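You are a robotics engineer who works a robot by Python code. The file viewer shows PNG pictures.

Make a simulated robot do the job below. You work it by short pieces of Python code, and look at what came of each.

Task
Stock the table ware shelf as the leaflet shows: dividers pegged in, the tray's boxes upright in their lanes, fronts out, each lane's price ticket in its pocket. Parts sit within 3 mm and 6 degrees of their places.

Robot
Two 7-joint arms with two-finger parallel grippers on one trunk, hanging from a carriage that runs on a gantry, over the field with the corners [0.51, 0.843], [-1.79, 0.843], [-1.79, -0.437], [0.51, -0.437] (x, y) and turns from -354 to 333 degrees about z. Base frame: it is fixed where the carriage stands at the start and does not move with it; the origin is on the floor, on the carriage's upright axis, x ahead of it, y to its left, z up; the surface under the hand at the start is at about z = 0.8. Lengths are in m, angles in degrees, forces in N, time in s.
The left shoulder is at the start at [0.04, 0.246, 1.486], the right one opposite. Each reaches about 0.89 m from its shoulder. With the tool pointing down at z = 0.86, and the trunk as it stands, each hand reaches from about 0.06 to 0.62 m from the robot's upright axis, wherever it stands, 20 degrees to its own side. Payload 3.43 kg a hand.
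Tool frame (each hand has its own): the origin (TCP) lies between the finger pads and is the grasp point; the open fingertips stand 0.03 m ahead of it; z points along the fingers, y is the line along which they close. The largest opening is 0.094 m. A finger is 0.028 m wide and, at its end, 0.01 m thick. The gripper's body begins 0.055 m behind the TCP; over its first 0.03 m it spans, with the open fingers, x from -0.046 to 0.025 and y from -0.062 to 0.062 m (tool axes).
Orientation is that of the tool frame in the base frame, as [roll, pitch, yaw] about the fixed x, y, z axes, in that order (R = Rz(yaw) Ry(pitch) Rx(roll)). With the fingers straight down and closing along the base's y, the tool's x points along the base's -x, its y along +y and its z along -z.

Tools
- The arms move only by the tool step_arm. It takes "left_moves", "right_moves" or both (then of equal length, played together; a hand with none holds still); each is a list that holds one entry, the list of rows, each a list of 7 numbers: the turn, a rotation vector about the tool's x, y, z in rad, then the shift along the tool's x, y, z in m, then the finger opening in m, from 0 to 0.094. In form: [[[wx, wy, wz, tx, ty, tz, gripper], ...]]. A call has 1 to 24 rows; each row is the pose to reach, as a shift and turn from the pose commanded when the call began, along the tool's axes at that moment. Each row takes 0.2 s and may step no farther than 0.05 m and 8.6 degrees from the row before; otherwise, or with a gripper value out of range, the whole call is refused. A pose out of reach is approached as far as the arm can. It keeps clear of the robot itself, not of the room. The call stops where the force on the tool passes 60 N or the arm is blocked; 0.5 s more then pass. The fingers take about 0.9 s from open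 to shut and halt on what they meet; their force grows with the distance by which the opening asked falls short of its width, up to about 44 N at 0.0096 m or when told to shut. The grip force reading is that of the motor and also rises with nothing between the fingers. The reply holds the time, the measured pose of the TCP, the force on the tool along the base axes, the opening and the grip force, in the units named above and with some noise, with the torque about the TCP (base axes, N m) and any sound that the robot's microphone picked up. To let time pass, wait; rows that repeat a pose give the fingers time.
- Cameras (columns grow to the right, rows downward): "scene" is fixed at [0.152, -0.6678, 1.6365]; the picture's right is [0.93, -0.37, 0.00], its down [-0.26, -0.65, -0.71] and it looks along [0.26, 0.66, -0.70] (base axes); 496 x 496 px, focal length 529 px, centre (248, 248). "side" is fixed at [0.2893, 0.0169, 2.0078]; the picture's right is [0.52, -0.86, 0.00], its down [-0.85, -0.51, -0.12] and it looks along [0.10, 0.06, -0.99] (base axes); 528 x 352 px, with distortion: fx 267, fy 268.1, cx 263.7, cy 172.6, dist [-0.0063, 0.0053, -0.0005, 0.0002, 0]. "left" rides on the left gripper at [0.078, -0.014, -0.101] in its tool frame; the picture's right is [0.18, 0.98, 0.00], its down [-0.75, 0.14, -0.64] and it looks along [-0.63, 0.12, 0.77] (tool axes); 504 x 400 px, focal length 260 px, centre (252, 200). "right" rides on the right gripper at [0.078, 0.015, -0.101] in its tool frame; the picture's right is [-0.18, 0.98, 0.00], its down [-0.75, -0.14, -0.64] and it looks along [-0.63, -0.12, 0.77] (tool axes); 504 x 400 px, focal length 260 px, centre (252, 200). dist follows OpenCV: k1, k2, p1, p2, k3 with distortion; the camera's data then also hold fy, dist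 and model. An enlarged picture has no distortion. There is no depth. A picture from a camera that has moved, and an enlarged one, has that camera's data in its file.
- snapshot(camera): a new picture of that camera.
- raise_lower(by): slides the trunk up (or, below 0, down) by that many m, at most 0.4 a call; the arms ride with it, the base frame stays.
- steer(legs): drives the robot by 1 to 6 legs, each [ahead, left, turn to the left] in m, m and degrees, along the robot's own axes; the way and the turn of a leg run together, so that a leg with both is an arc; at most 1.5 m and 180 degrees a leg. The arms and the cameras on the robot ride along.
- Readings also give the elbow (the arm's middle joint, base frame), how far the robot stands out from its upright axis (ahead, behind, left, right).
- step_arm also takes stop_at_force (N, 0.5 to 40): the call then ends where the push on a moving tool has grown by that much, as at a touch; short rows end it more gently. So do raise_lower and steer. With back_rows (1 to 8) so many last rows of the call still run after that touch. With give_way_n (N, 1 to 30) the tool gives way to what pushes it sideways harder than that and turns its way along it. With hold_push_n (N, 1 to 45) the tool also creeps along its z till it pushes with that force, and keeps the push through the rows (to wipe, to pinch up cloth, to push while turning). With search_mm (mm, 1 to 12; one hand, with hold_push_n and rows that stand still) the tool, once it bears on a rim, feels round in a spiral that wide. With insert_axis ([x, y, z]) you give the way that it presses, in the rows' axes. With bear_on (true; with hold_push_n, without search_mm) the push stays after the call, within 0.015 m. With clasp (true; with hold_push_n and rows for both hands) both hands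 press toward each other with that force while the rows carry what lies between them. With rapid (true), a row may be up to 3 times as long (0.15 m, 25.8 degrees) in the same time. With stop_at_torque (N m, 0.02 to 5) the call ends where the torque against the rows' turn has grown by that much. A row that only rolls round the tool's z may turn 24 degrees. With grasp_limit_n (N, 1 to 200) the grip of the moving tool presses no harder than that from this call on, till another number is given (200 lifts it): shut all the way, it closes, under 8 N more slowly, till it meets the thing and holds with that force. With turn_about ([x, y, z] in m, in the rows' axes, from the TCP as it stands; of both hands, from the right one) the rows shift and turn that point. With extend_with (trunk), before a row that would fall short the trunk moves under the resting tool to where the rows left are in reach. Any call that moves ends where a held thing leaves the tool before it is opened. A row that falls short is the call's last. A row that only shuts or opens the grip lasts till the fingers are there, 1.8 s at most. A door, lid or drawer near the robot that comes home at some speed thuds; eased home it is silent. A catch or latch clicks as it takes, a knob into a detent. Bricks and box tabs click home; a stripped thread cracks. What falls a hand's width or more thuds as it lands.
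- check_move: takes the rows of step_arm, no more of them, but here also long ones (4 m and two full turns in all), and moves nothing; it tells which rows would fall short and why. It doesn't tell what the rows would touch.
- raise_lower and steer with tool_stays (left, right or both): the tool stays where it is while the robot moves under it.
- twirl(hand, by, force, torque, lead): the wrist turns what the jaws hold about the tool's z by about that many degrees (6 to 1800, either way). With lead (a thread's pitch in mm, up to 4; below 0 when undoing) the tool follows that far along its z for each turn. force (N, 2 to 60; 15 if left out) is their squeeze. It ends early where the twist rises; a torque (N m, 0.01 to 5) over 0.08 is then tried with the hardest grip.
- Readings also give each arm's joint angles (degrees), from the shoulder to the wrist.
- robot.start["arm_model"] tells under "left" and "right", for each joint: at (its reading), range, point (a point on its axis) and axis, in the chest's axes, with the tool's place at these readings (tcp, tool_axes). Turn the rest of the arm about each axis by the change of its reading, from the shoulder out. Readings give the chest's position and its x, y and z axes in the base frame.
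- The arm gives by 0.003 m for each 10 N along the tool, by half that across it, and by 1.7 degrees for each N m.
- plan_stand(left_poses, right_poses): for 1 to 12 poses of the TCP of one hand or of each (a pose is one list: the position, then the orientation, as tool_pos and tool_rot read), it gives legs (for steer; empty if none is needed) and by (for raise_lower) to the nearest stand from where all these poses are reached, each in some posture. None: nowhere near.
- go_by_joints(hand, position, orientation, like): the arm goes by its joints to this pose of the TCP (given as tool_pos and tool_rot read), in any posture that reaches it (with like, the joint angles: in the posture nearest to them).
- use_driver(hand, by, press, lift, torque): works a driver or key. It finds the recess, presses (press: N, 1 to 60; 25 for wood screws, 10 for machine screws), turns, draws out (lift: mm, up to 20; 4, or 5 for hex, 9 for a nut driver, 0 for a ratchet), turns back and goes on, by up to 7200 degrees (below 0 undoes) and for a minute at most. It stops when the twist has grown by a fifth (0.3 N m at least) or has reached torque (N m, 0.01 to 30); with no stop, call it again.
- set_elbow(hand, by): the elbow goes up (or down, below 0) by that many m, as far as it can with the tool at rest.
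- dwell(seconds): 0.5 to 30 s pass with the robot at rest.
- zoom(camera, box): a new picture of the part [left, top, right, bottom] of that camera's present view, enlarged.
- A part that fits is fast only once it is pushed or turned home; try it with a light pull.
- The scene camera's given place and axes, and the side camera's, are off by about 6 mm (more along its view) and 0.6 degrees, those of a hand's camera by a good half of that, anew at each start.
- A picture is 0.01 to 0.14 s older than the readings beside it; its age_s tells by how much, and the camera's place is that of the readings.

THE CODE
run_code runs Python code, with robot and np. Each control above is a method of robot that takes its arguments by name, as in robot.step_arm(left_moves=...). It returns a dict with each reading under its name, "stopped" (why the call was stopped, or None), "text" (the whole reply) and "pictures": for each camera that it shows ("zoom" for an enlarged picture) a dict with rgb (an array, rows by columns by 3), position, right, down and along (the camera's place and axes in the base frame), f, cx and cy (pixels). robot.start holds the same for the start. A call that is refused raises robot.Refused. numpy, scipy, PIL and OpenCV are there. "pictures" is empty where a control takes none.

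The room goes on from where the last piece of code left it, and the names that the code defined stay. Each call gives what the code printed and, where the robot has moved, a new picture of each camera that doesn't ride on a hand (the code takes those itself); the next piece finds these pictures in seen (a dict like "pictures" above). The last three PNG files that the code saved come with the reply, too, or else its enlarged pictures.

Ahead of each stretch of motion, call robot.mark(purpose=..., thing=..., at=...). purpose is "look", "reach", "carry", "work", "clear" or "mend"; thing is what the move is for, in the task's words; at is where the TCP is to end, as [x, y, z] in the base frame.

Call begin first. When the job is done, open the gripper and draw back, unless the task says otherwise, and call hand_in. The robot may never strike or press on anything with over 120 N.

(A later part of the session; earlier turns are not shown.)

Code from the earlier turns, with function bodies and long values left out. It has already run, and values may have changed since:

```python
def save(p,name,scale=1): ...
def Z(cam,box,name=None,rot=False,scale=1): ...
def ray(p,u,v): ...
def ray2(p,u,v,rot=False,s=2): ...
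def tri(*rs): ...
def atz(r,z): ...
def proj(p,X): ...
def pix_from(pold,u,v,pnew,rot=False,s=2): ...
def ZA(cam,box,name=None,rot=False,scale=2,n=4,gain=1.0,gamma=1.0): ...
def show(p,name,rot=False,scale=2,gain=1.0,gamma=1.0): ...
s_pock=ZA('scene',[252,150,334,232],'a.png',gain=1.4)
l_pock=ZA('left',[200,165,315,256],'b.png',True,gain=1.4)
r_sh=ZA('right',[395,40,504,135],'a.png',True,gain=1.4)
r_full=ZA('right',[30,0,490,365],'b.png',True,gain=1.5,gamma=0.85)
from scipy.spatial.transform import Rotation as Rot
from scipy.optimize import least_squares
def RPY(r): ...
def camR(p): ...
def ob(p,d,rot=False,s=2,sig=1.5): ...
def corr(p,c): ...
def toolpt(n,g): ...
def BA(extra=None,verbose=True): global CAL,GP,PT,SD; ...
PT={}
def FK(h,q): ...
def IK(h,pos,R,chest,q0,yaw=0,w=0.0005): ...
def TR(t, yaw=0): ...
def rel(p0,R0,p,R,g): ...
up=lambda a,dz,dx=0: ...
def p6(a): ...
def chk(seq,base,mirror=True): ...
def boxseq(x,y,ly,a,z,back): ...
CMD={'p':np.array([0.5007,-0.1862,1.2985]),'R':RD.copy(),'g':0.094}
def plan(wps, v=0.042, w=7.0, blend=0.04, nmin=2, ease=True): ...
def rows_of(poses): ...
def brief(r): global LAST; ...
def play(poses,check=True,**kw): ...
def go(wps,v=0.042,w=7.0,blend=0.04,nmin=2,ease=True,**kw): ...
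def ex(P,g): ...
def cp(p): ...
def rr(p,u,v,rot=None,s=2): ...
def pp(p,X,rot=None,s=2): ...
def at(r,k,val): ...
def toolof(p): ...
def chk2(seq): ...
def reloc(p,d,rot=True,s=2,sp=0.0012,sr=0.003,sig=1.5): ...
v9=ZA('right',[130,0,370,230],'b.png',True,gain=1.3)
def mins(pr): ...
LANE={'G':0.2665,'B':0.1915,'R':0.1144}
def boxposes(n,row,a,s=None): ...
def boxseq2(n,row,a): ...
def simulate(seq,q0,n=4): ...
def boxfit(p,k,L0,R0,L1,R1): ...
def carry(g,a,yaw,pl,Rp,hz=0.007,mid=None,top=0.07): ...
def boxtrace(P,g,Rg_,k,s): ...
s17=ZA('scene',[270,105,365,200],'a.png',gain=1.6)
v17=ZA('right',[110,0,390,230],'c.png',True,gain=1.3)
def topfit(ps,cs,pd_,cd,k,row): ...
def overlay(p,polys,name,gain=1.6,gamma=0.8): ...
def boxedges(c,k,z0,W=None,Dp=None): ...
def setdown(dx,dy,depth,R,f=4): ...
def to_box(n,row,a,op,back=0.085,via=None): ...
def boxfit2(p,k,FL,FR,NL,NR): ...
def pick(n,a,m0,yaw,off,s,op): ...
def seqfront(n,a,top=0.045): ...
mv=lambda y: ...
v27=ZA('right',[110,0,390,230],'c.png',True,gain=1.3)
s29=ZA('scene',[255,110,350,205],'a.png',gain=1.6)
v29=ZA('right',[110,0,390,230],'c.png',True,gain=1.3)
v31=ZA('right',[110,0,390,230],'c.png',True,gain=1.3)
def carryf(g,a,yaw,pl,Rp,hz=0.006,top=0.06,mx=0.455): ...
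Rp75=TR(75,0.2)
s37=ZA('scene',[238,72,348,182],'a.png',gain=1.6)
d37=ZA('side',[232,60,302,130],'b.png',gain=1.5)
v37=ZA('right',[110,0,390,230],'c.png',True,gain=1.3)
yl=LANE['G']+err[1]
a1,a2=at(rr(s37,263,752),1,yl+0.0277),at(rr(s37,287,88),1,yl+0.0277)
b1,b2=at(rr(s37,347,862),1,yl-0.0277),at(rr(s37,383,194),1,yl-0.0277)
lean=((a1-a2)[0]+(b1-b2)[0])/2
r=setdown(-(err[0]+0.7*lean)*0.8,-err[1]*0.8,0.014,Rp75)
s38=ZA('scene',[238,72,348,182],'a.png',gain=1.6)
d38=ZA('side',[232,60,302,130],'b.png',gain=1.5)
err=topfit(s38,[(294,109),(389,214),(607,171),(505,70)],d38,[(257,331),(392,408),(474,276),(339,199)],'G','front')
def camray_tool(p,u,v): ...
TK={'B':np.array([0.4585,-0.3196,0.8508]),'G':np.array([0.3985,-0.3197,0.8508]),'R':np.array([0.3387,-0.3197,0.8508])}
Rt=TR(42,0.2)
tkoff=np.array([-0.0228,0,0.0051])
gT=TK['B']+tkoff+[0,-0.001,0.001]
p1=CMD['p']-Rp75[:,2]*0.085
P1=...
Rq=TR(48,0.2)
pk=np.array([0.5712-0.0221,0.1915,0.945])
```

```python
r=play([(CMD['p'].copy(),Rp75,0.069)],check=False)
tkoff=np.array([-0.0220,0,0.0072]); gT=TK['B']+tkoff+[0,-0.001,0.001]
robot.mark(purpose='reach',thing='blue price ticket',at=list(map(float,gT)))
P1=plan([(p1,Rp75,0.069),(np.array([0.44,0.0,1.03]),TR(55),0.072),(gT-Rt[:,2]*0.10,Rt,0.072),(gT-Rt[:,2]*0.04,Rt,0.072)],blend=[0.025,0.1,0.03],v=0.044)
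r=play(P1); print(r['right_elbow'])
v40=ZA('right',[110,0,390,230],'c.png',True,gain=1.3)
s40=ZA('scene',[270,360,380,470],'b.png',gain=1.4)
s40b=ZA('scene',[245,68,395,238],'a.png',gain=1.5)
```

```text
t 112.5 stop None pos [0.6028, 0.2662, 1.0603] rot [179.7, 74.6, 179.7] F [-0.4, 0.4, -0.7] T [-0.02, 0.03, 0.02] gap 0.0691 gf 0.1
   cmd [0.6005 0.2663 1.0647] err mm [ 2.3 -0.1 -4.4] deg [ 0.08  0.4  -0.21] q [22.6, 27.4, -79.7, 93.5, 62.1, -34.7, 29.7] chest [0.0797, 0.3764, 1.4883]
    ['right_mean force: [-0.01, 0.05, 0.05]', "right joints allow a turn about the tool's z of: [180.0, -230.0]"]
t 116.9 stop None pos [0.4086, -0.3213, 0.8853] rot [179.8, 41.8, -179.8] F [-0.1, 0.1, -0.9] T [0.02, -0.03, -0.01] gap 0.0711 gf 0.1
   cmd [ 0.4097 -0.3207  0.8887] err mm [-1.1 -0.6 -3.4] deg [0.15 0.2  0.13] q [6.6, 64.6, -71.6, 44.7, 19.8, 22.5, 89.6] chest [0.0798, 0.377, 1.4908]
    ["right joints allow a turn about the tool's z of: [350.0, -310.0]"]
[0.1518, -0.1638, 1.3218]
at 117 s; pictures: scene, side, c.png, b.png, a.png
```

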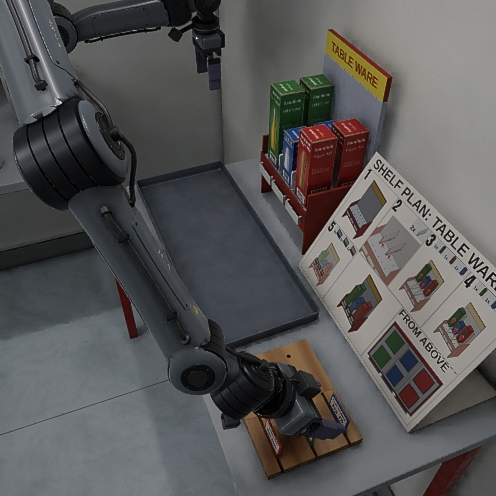

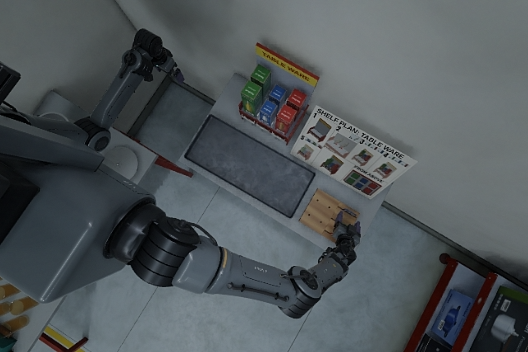

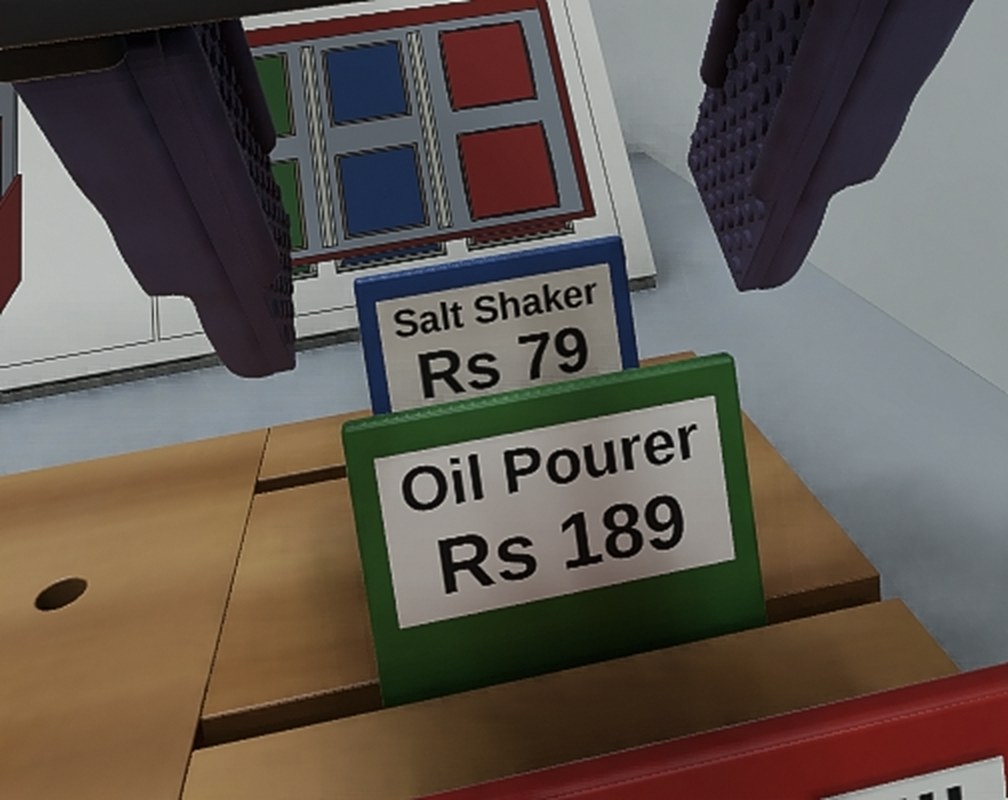

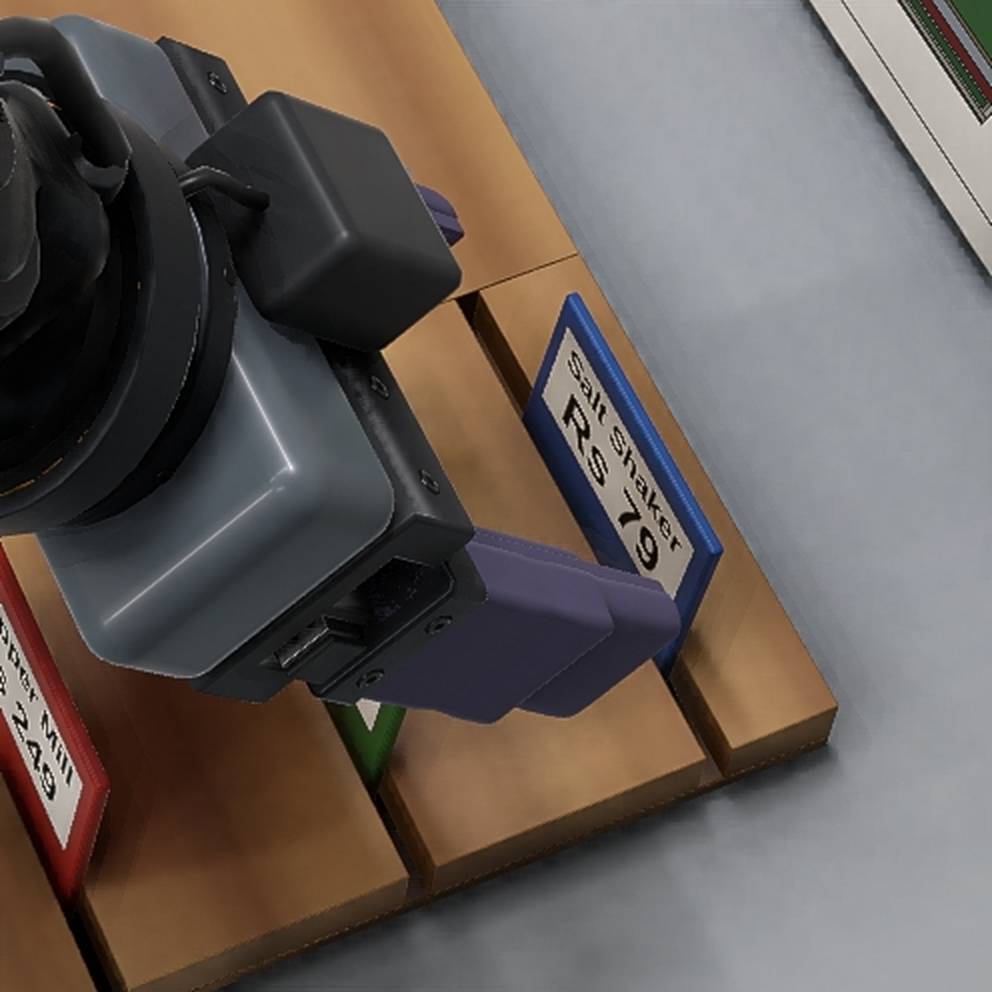

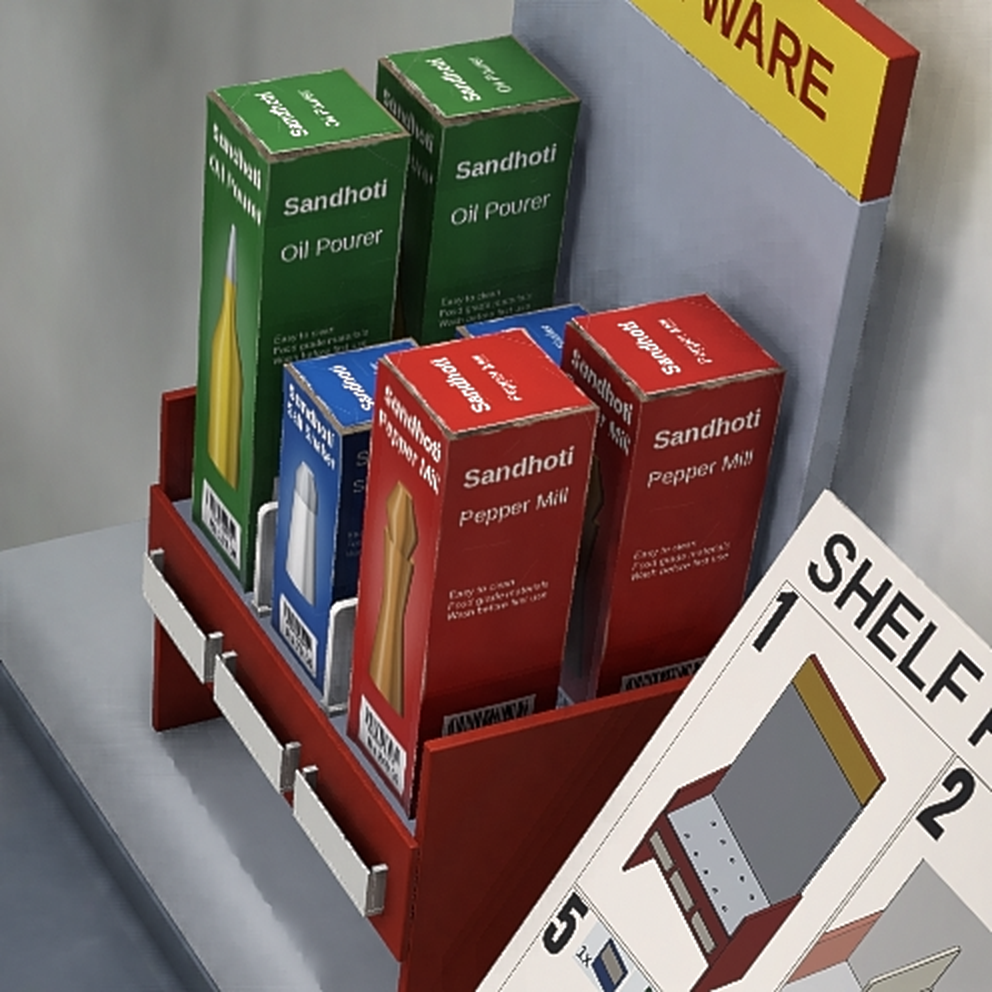

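```python
d={'lG1':(374,459),'lG2':(715,395),'lG3':(735,558),'lG4':(400,629),'lB2':(609,263),'bdFM':(270,428),'bdFR':(693,351),'sl3b':(258,480),'sl3a':(255,493),'sl2b':(202,719),'sl2a':(194,749),'se2b':(879,576),'se2a':(900,598)}
q40=reloc(v40,d,sig=2)
off=q40['tool'][0]-CMD['p']
print('blue edges',at(ray2(q40,355,288,True),0,0.457),at(ray2(q40,623,244,True),0,0.457))
gT=TK['B']+tkoff-off; print(gT)
r=go([(gT,Rt,0.070)],v=0.018)
v41=ZA('right',[110,0,390,230],'c.png',True,gain=1.3)
s41=ZA('scene',[290,370,380,460],'b.png',gain=1.4)
```

```text
reloc shift mm [-0.67 -0.01  0.33] deg [-0.01  0.12 -0.06] rms 0.69 | tool [ 0.4071 -0.3202  0.8857] tool-cmd [-2.6  0.5 -3. ] [0.09 0.33 0.05]
blue edges [ 0.457  -0.2919  0.8494] [ 0.457  -0.3472  0.8494]
[ 0.4391 -0.3201  0.861 ]
t 118.5 stop None pos [0.4379, -0.3188, 0.8564] rot [-180.0, 41.8, 179.8] F [1.1, 0.2, -0.1] T [-0.01, 0.0, -0.01] gap 0.0701 gf 0.0
   cmd [ 0.4391 -0.3201  0.861 ] err mm [-1.2  1.3 -4.6] deg [-0.   0.2 -0.4] q [13.4, 53.1, -71.2, 26.6, 14.9, 29.5, 86.2] chest [0.0798, 0.377, 1.4908]
    ["right joints allow a turn about the tool's z of: [140.0, -280.0]"]
at 119 s; pictures: scene, side, c.png, b.png
```

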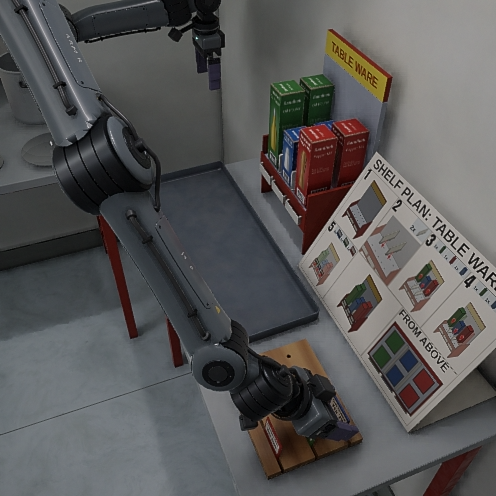

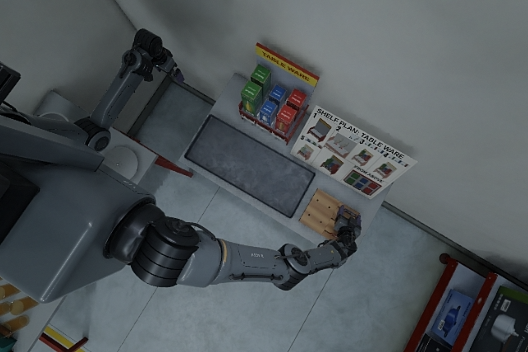

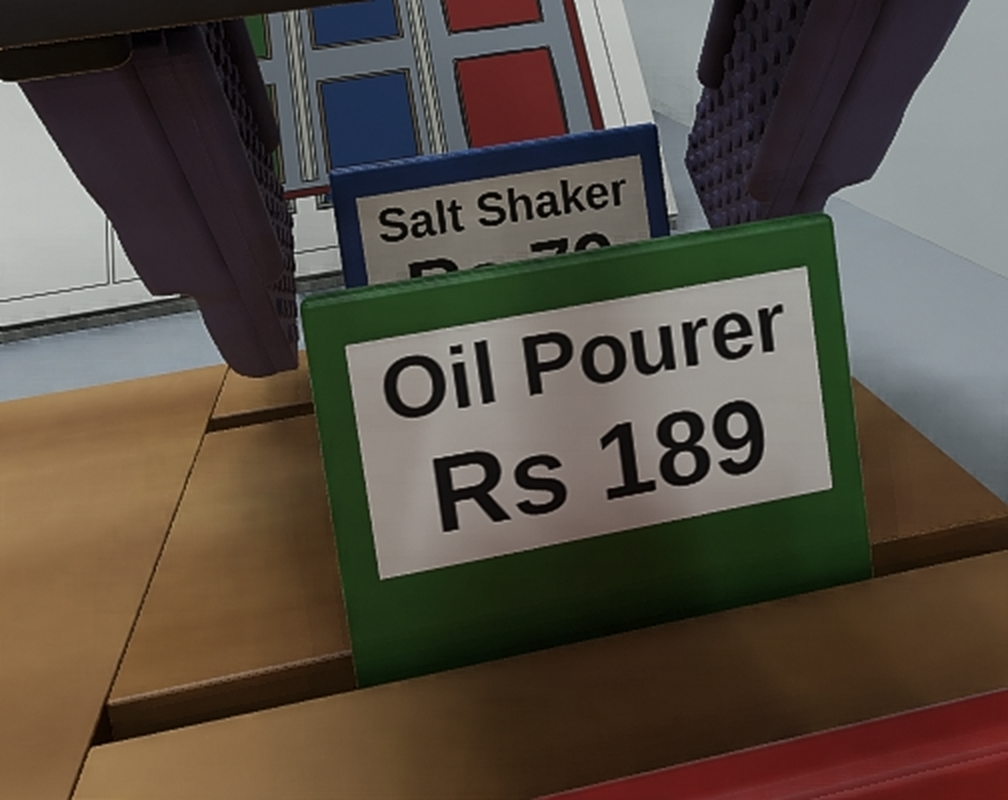

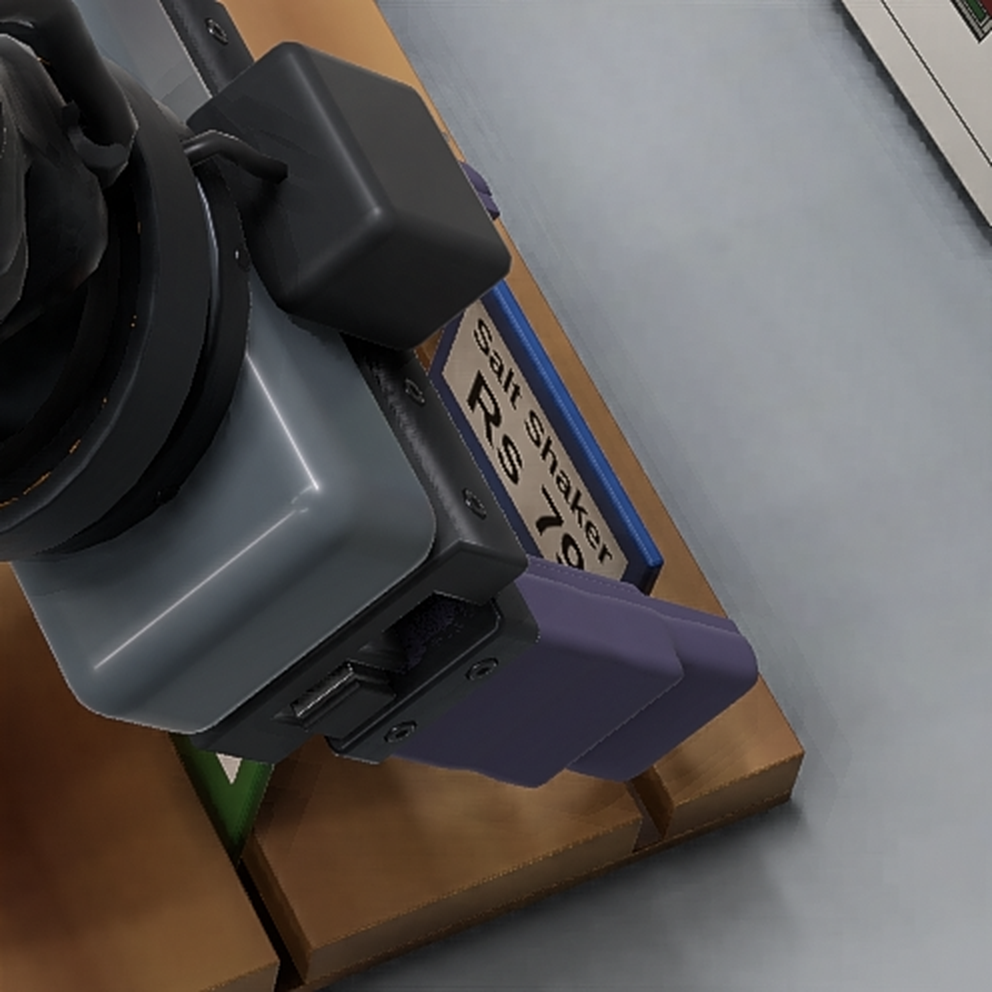

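```python
d={'lG1':(346,346),'lG2':(807,266),'lG3':(832,488),'lG4':(381,580),'lB2':(641,155),'bdFM':(227,365),'sl3b':(212,419),'sl3a':(206,433),'sl2b':(108,705),'sl2a':(91,746)}
q41=reloc(v41,d,sig=2); tp,tR=q41['tool']
ap=at(rr(s41,729,620),1,tp[1]-0.036); print('apex by scene',ap,ap-TK['B'],'by model',tp+tR@[-0.0115,0,0.0313]-TK['B'], 'apex in tool',tR.T@(ap-tp))
assert 0.005<(ap-TK['B'])[0]<0.012
r=play([(CMD['p'].copy(),Rt,0.0)],check=False,grasp_limit_n=16)
v42=ZA('right',[110,0,390,230],'c.png',True,gain=1.3)
s42=ZA('scene',[290,370,380,460],'b.png',gain=1.4)
```

```text
reloc shift mm [-1.38  0.42 -0.95] deg [-0.05  0.1  -0.04] rms 1.08 | tool [ 0.4364 -0.319   0.8572] tool-cmd [-2.7  1.1 -3.8] [-0.21  0.39 -0.52]
apex by scene [ 0.4675 -0.355   0.8413] [ 0.009  -0.0354 -0.0095] by model [ 0.0073  0.0004 -0.0094] apex in tool [-0.0127 -0.0358  0.0327]
t 120.4 stop None pos [0.4379, -0.3187, 0.8563] rot [-180.0, 41.8, 179.9] F [0.1, -0.3, -0.1] T [-0.02, 0.04, -0.04] gap 0.0553 gf 12.4
   cmd [ 0.4391 -0.3201  0.861 ] err mm [-1.2  1.4 -4.7] deg [-0.   0.2 -0.3] q [13.4, 53.1, -71.2, 26.5, 14.9, 29.6, 86.2] chest [0.0798, 0.377, 1.4908]
    ['right_mean force: [-0.03, -0.09, -0.13]', "right joints allow a turn about the tool's z of: [140.0, -280.0]"]
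at 120 s; pictures: scene, side, c.png, b.png
```

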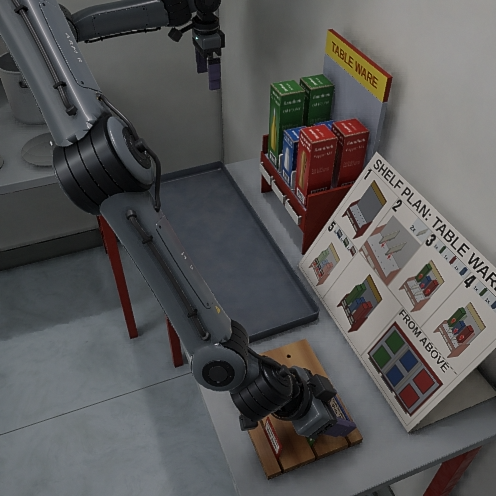

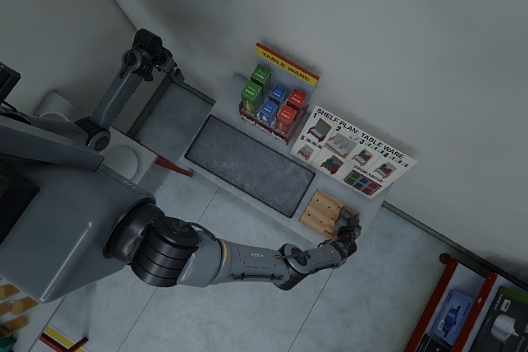

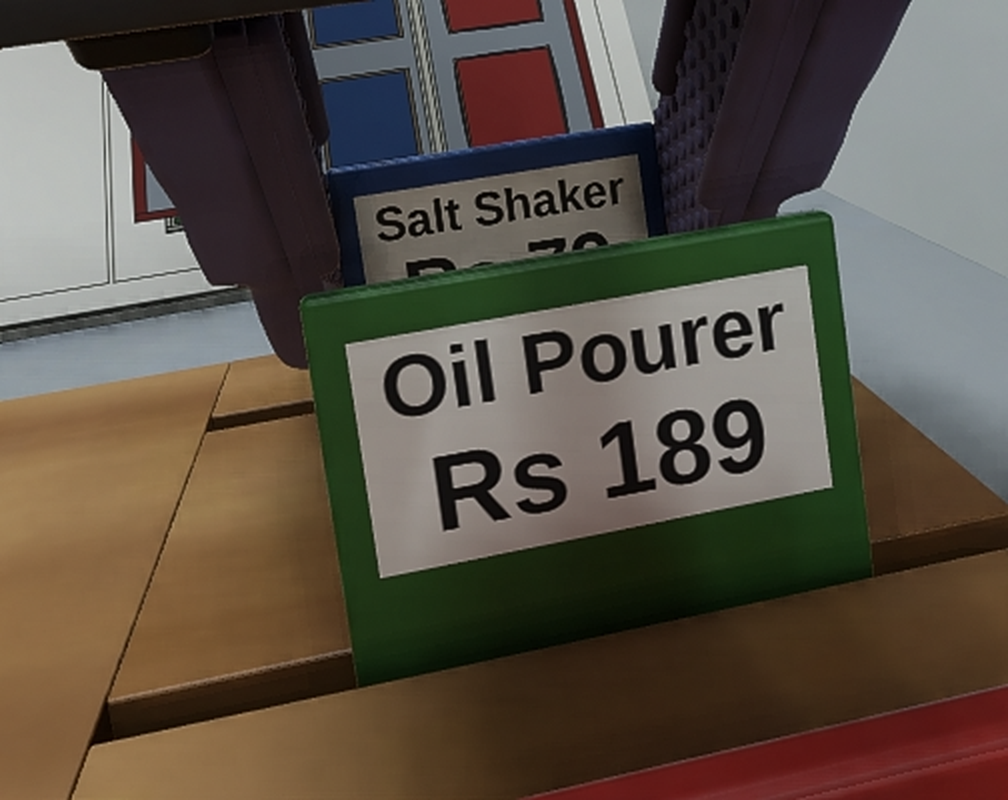

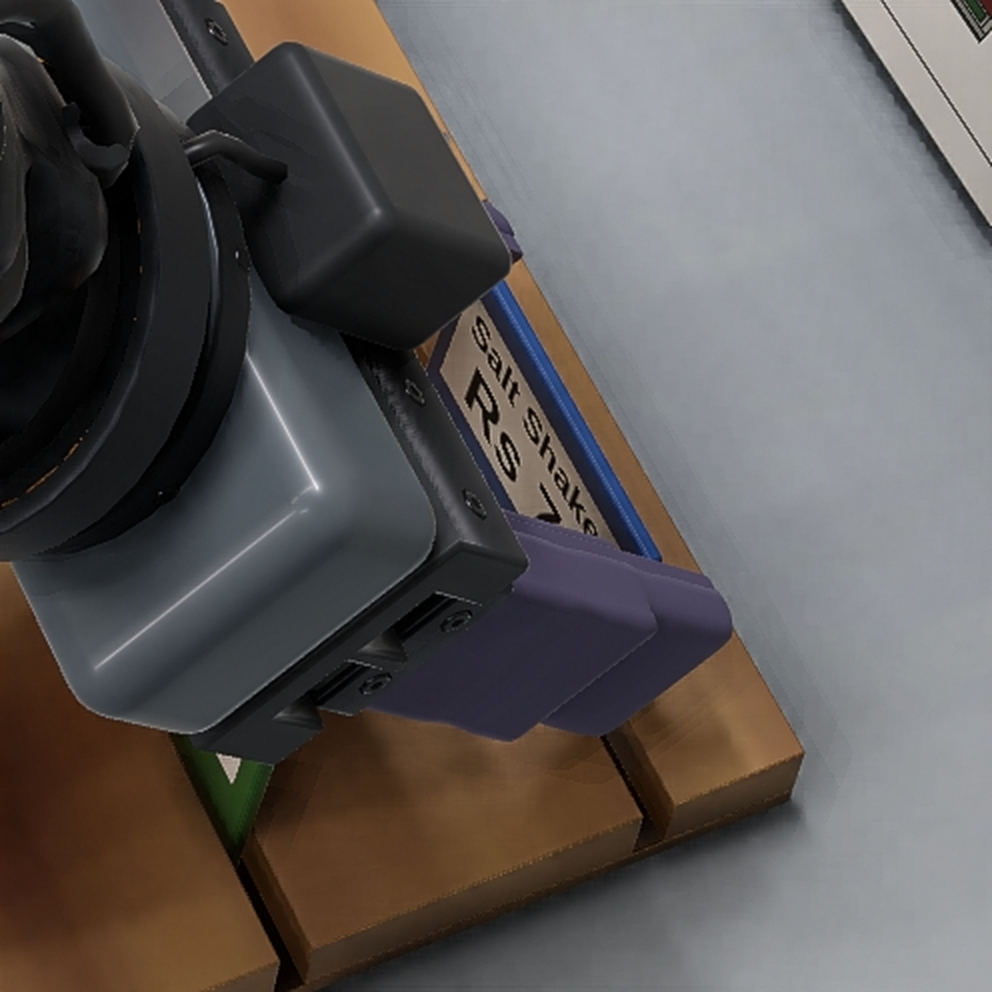

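```python
Rq=TR(49.5,0.3)
def carry_ticket(k,xo=0.0):
    b=CMD['p'].copy(); u=np.array([0.103,0,0.995])
    hv=np.array([0.5455+xo,LANE[k]-0.0005,0.9665])
    robot.mark(purpose='carry',thing={'B':'blue','G':'green','R':'red'}[k]+' price ticket',at=[0.55,LANE[k],0.945])
    P=plan([(b+u*0.075,Rt,0.0),(np.array([0.46,(b[1]+hv[1])/2,0.99]),Rq,0.0),(hv+[-0.035,-0.005,0.012],Rq,0.0),(hv,Rq,0.0)],blend=[0.04,0.1,0.025],v=0.04)
    P=[(b+u*0.004,Rt,0.0),(b+u*0.012,Rt,0.0)]+[q for q in P if np.linalg.norm(q[0]-b)>0.016]
    print(np.array([p for p,_,_ in P])[::2].round(3),len(P)); return P
r=play(carry_ticket('B')); print(r['right_elbow'])
v43=ZA('right',[140,20,360,220],'c.png',True,gain=1.4)
s43=ZA('scene',[245,140,328,223],'b.png',gain=1.5)
```

```text
[[ 0.44  -0.32   0.865]
 [ 0.441 -0.32   0.881]
 [ 0.449 -0.286  0.943]
 [ 0.453 -0.209  0.959]
 [ 0.457 -0.132  0.975]
 [ 0.465 -0.054  0.984]
 [ 0.478  0.024  0.986]
 [ 0.493  0.102  0.982]
 [ 0.512  0.178  0.978]
 [ 0.546  0.191  0.966]] 19
t 124.7 stop None pos [0.5452, 0.1906, 0.9627] rot [179.6, 49.4, 180.0] F [1.5, 0.1, 0.1] T [0.05, 0.01, -0.01] gap 0.0553 gf 13.5
   cmd [0.5455 0.191  0.9665] err mm [-0.3 -0.4 -3.8] deg [0.26 0.1  0.  ] q [20.1, 42.1, -76.8, 99.2, 30.8, -48.3, 55.6] chest [0.0797, 0.3769, 1.4904]
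    ["right joints allow a turn about the tool's z of: [180.0, -290.0]"]
[0.2203, -0.0738, 1.2361]
at 125 s; pictures: scene, side, c.png, b.png
```

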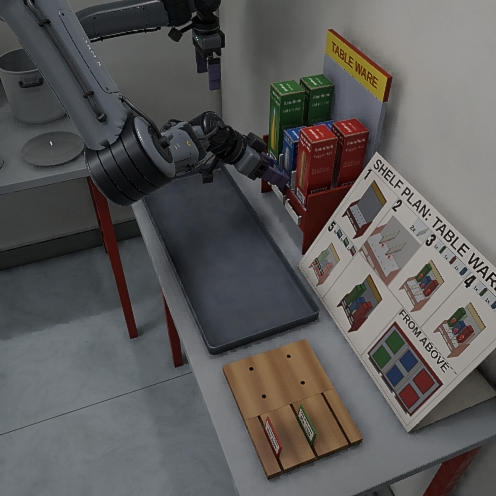

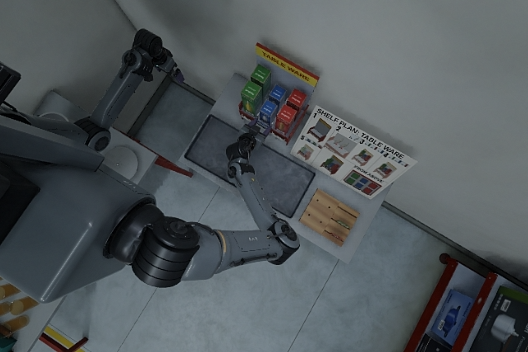

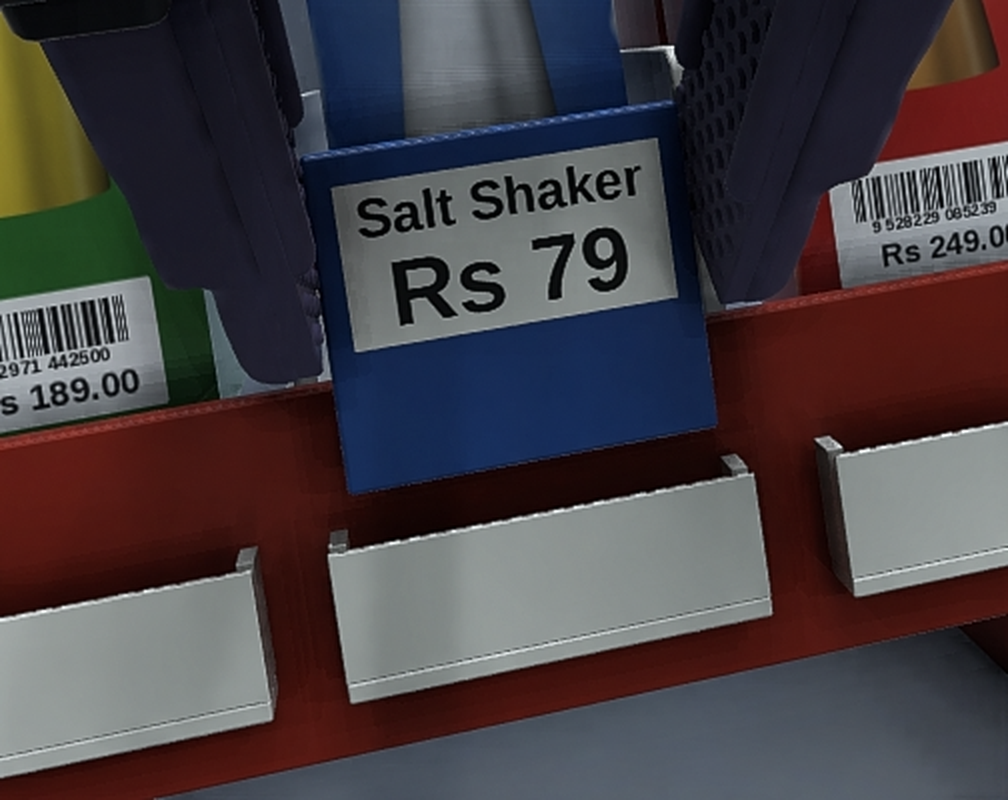

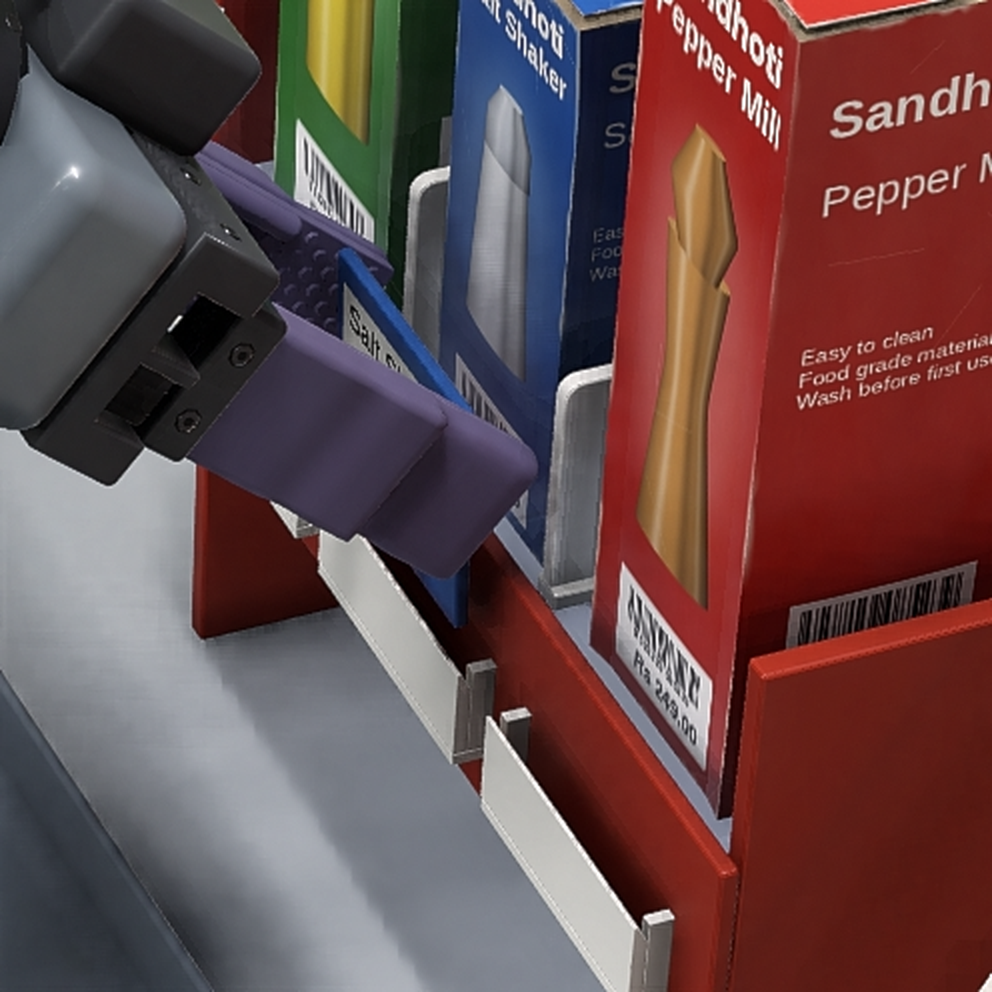

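```python
d={'w1R':(247,558),'w2L':(338,541),'w2R':(735,463),'w3L':(827,444),'p1Rt':(252,571),'p1Rb':(272,719),'p2Lt':(329,555),'p2Rb':(771,614)}
q43=reloc(v43,d,sig=2)
BR,e=tri(ray2(q43,717,426,True),rr(s43,457,627)); TL,e2=tri(ray2(q43,303,160,True),rr(s43,339,255)); print('BR',BR,e,'TL',TL,e2)
BL=at(ray2(q43,351,493,True),0,BR[0]); TR_=at(ray2(q43,676,103,True),0,TL[0]); print('BL',BL,'TR',TR_,'width',BL[1]-BR[1],TL[1]-TR_[1])
print('back face at BR',at(rr(s43,467,624),1,BR[1]))
print('slot: back',at(rr(s43,494,662),2,0.902),'side wall front',at(rr(s43,470,668),2,0.902),'front top',at(rr(s43,459,677),2,0.902))
print('slot inner y',at(ray2(q43,348,540,True),2,0.902),at(ray2(q43,726,465,True),2,0.902))
print('lip',at(rr(s43,600,692),0,0.5745))
tp,tR=q43['tool']; print('apex',tp+tR@[-0.0127,0,0.0327],'low corner',tp+tR@[0.015,0,0.0317])
```

```text
reloc shift mm [-1.57  0.48 -1.28] deg [-0.05  0.09  0.02] rms 0.65 | tool [0.5436 0.1912 0.9626] tool-cmd [-1.9  0.2 -3.9] [ 0.14  0.34 -0.11]
BR [0.5669 0.1638 0.9099] [np.float64(0.1), np.float64(0.1)] TL [0.5643 0.2182 0.9589] [np.float64(0.3), np.float64(0.3)]
BL [0.5669 0.2189 0.9101] TR [0.5643 0.1638 0.9591] width 0.0551317922204731 0.05444735805880044
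back face at BR [0.5689 0.1638 0.9101]
slot: back [0.5736 0.1608 0.902 ] side wall front [0.5687 0.1607 0.902 ] front top [0.5656 0.159  0.902 ]
slot inner y [0.5701 0.2206 0.902 ] [0.5707 0.1621 0.902 ]
lip [0.5745 0.1197 0.9254]
apex [0.5766 0.1914 0.9509] low corner [0.5578 0.1913 0.9306]
at 125 s; pictures: none, as the robot has not moved
```

```python
def insert_ticket(dx,dy,depth,f=3):
    b=CMD['p']+[dx,dy,0]; z0=CMD['p'][2]; zr0=LAST['right_tool_pos'][2]
    zs=list(np.linspace(0.002,depth,6))
    r=play([(b-[0,0,dz],Rq,0.0) for dz in zs],stop_at_force=f,check=False)
    if r['stopped']: CMD['p']=np.array([b[0],b[1],z0+r['right_tool_pos'][2]-zr0])
    return r
r=insert_ticket(0.0030,0.0001,0.019)
v44=ZA('right',[140,20,360,220],'c.png',True,gain=1.4)
s44=ZA('scene',[245,140,328,223],'b.png',gain=1.5)
```

```text
t 126.7 stop stopped in row 6 (right hand): the force on the tool changed by as much as was asked; the commanded pose now lies on the row's line, as far along as the tool got pos [0.5488, 0.192, 0.9443] rot [179.6, 49.4, 180.0] F [0.0, 0.4, 0.6] T [0.01, 0.02, 0.02] gap 0.0553 gf 13.0
   cmd [0.5488 0.192  0.9443] err mm [0. 0. 0.] deg [0.26 0.1  0.  ] q [19.6, 40.3, -76.6, 95.3, 30.2, -46.0, 56.4] chest [0.0798, 0.377, 1.4904]
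    ["right joints allow a turn about the tool's z of: [180.0, -300.0]", "stopped in row 6 (right hand): the force on the tool changed by as much as was asked; the commanded pose now lies on the row's line, as far along as the tool got"]
at 127 s; pictures: scene, side, c.png, b.png
```

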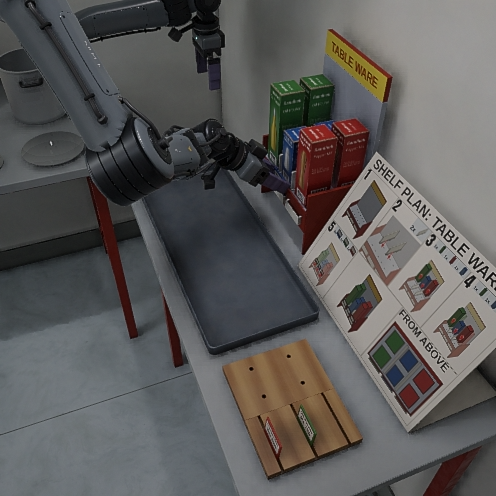

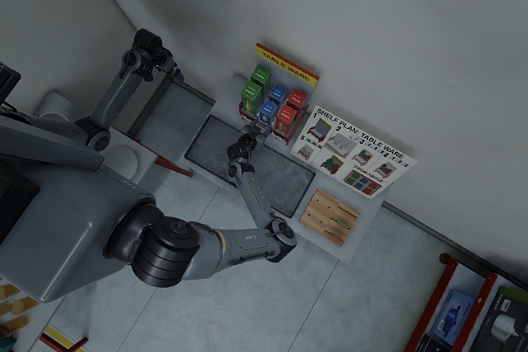

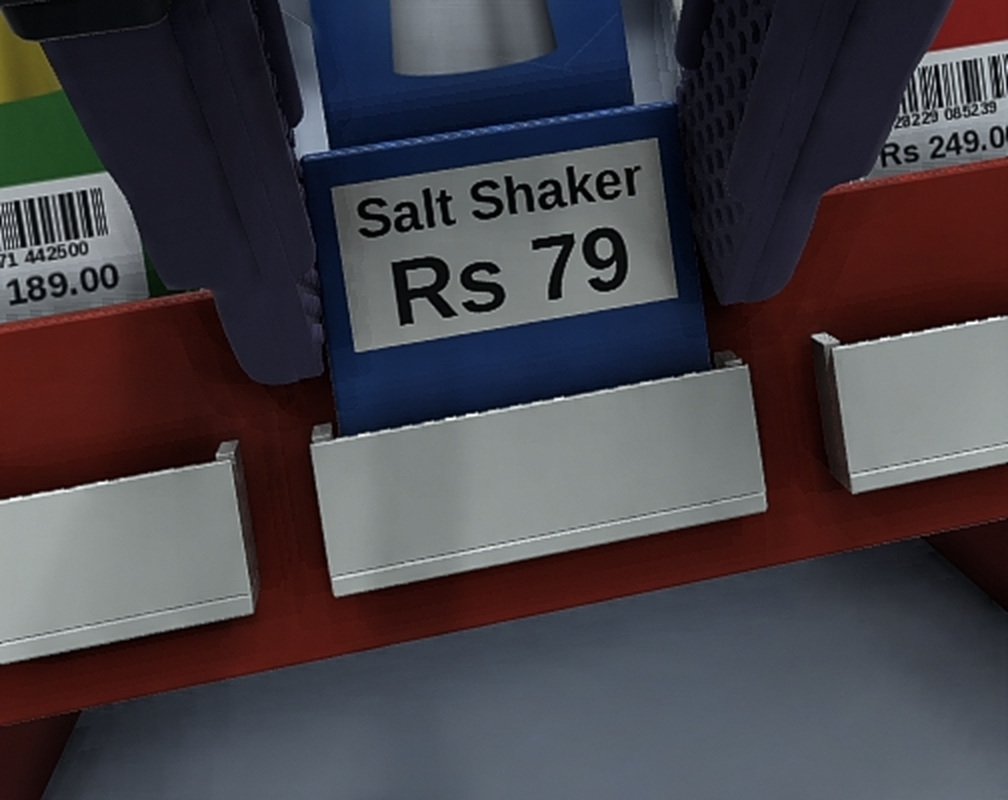

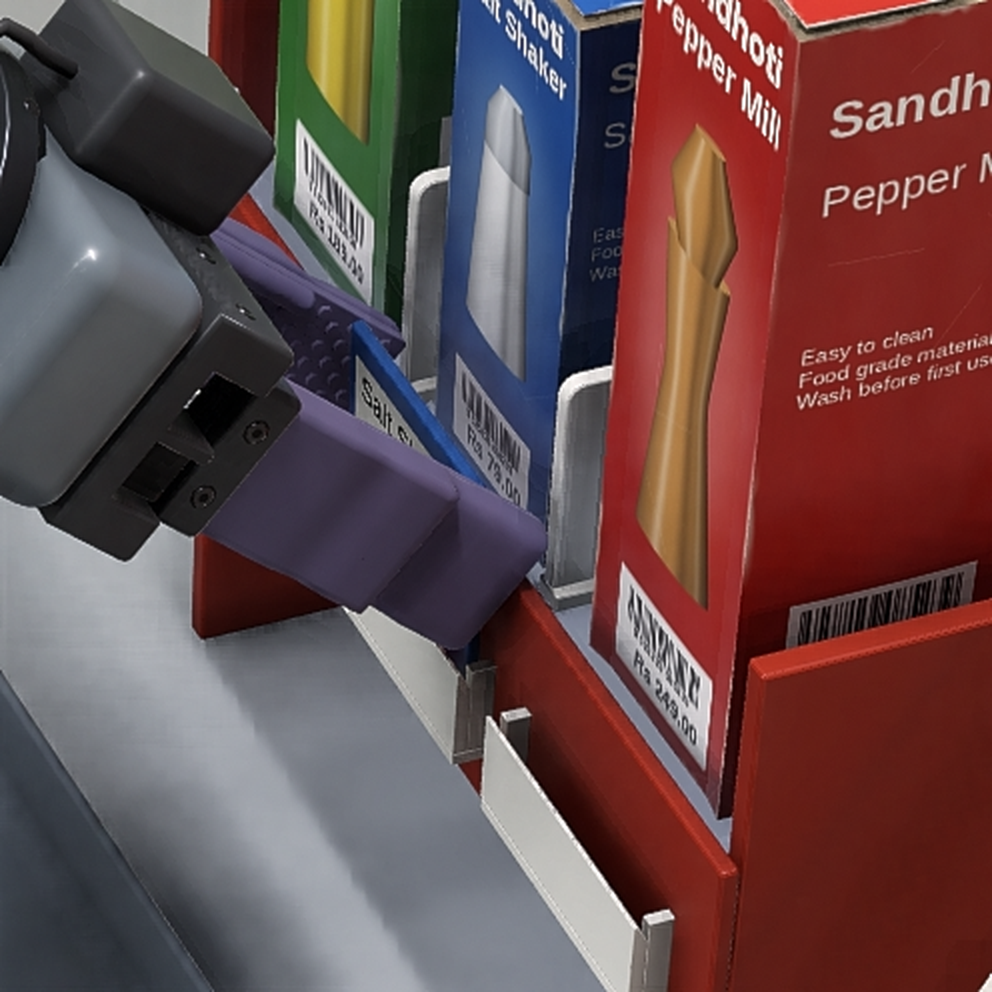

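```python
robot.mark(purpose='clear',thing='blue price ticket',at=list(map(float,CMD['p']-Rq[:,2]*0.04)))
r=play([(CMD['p'].copy(),Rq,0.064)],check=False)
v45=ZA('right',[140,20,360,220],'c.png',True,gain=1.4)
s45=ZA('scene',[245,140,328,223],'b.png',gain=1.5)
```

```text
t 127.4 stop None pos [0.5488, 0.1919, 0.9443] rot [179.6, 49.4, 180.0] F [0.1, 0.5, 0.1] T [-0.01, 0.05, -0.02] gap 0.0641 gf 0.0
   cmd [0.5485 0.1911 0.9481] err mm [ 0.3  0.8 -3.8] deg [0.26 0.1  0.  ] q [19.6, 40.3, -76.6, 95.3, 30.3, -46.0, 56.3] chest [0.0798, 0.377, 1.4904]
    ['right_mean force: [-0.18, 0.22, 0.39]', "right joints allow a turn about the tool's z of: [180.0, -300.0]"]
at 127 s; pictures: scene, side, c.png, b.png
```

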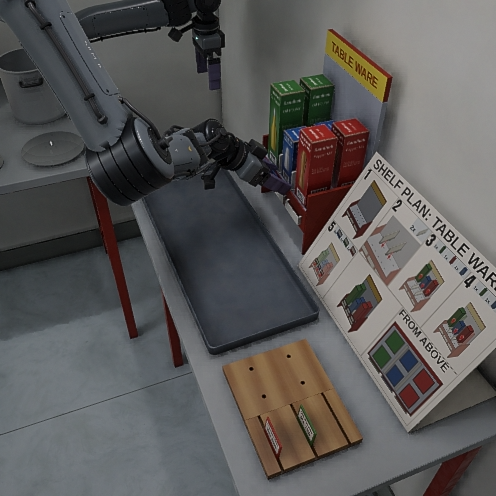

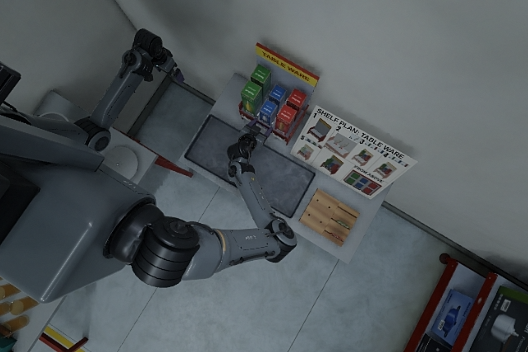

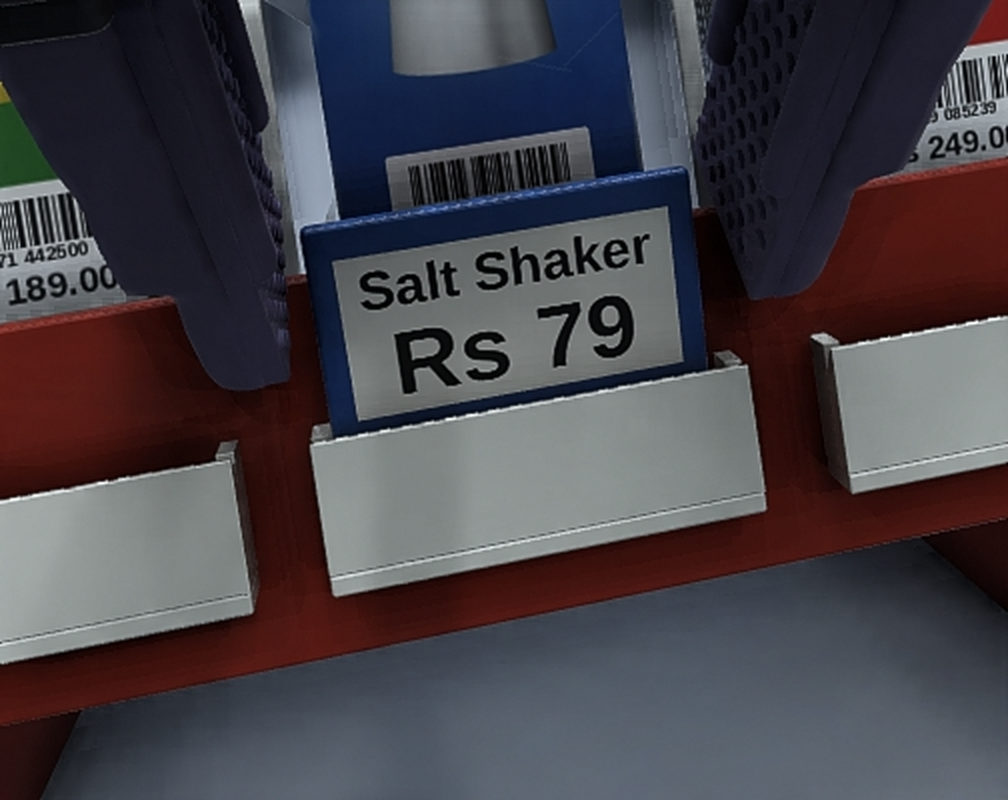

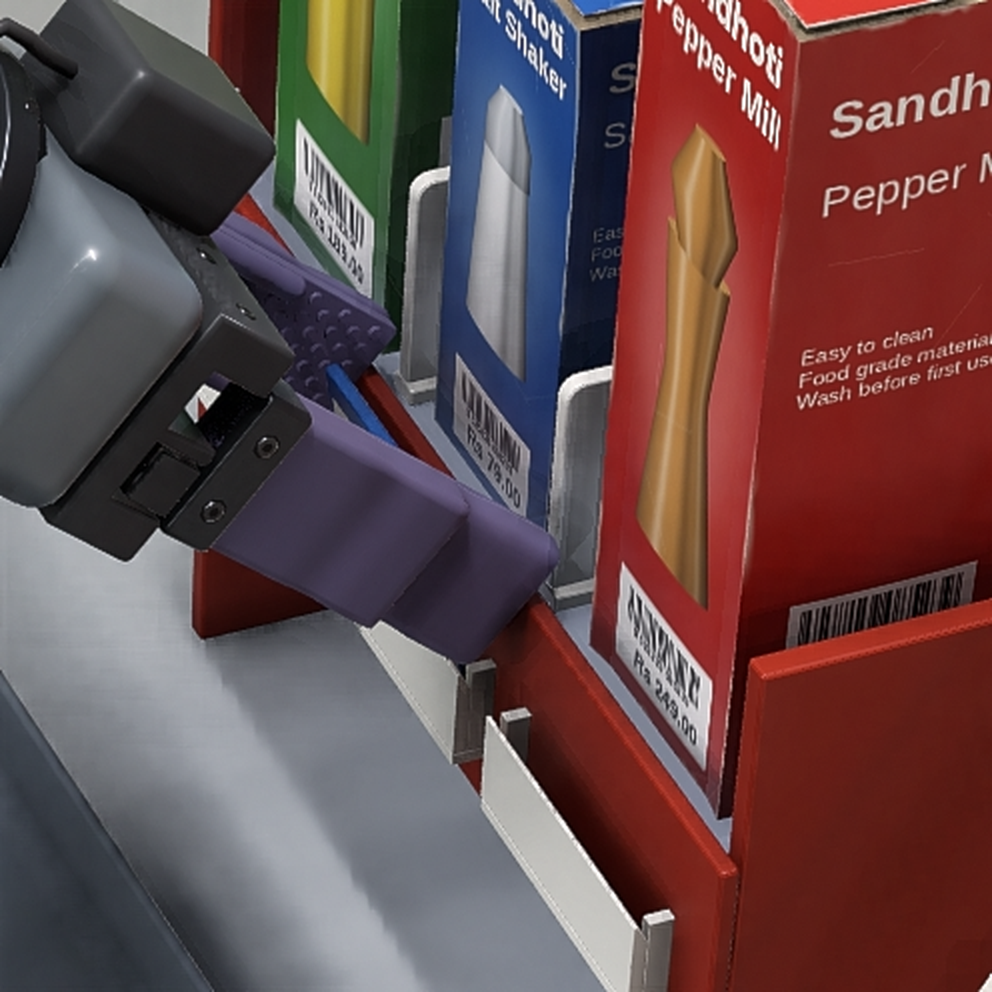

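```python
d={'w1R':(227,450),'w2L':(322,432),'w2R':(727,359),'w3L':(824,340),'p1Rt':(233,461),'p1Rb':(253,612),'p2Lt':(311,445),'p2Rb':(766,509)}
q45=reloc(v45,d,sig=2)
TL,e2=tri(ray2(q45,302,231,True),rr(s45,327,370)); print('TL',TL,e2)
def rectfit(q,pts,W,H,x0):
    # label corners TL,TR,BR,BL -> centre, lean, yaw, roll
    uv=np.array([proj(q,np.add(*ray2(q,*c,True))) for c in pts]); L=np.array([[0,W/2,H/2],[0,-W/2,H/2],[0,-W/2,-H/2],[0,W/2,-H/2]])
    f=lambda x:(np.array([proj(q,x[:3]+Rot.from_rotvec(x[3:]).apply(l)) for l in L])-uv).ravel()
    s=least_squares(f,np.r_[x0,0,0,0],x_scale=0.001); print('label centre',s.x[:3],'rot',np.degrees(s.x[3:]).round(1),'res',np.abs(s.fun).max().round(2)); return s.x
LW,LH=0.0483,0.0233
rectfit(q43,[(331,187),(657,138),(678,297),(356,353)],LW,LH,[0.565,0.19,0.94])
rectfit(q45,[(333,262),(668,206),(683,362),(358,421)],LW,LH,[0.565,0.19,0.91])
rectfit(q41,[(346,346),(807,266),(832,488),(381,580)],LW,LH,[0.395,-0.32,0.835])
```

```text
reloc shift mm [-2.67  0.67 -0.58] deg [-0.04  0.07  0.01] rms 0.47 | tool [0.5472 0.1915 0.9451] tool-cmd [-1.3  0.4 -3. ] [ 0.14  0.31 -0.19]
TL [0.5636 0.2197 0.932 ] [np.float64(0.4), np.float64(0.4)]
label centre [0.5641 0.191  0.9428] rot [0.9 3.2 5.1] res 0.97
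label centre [0.5662 0.1923 0.9155] rot [ 0.4 -5.1  1.5] res 0.62
label centre [ 0.395  -0.3198  0.8345] rot [0.6 8.2 1.4] res 1.23
at 127 s; pictures: none, as the robot has not moved
```

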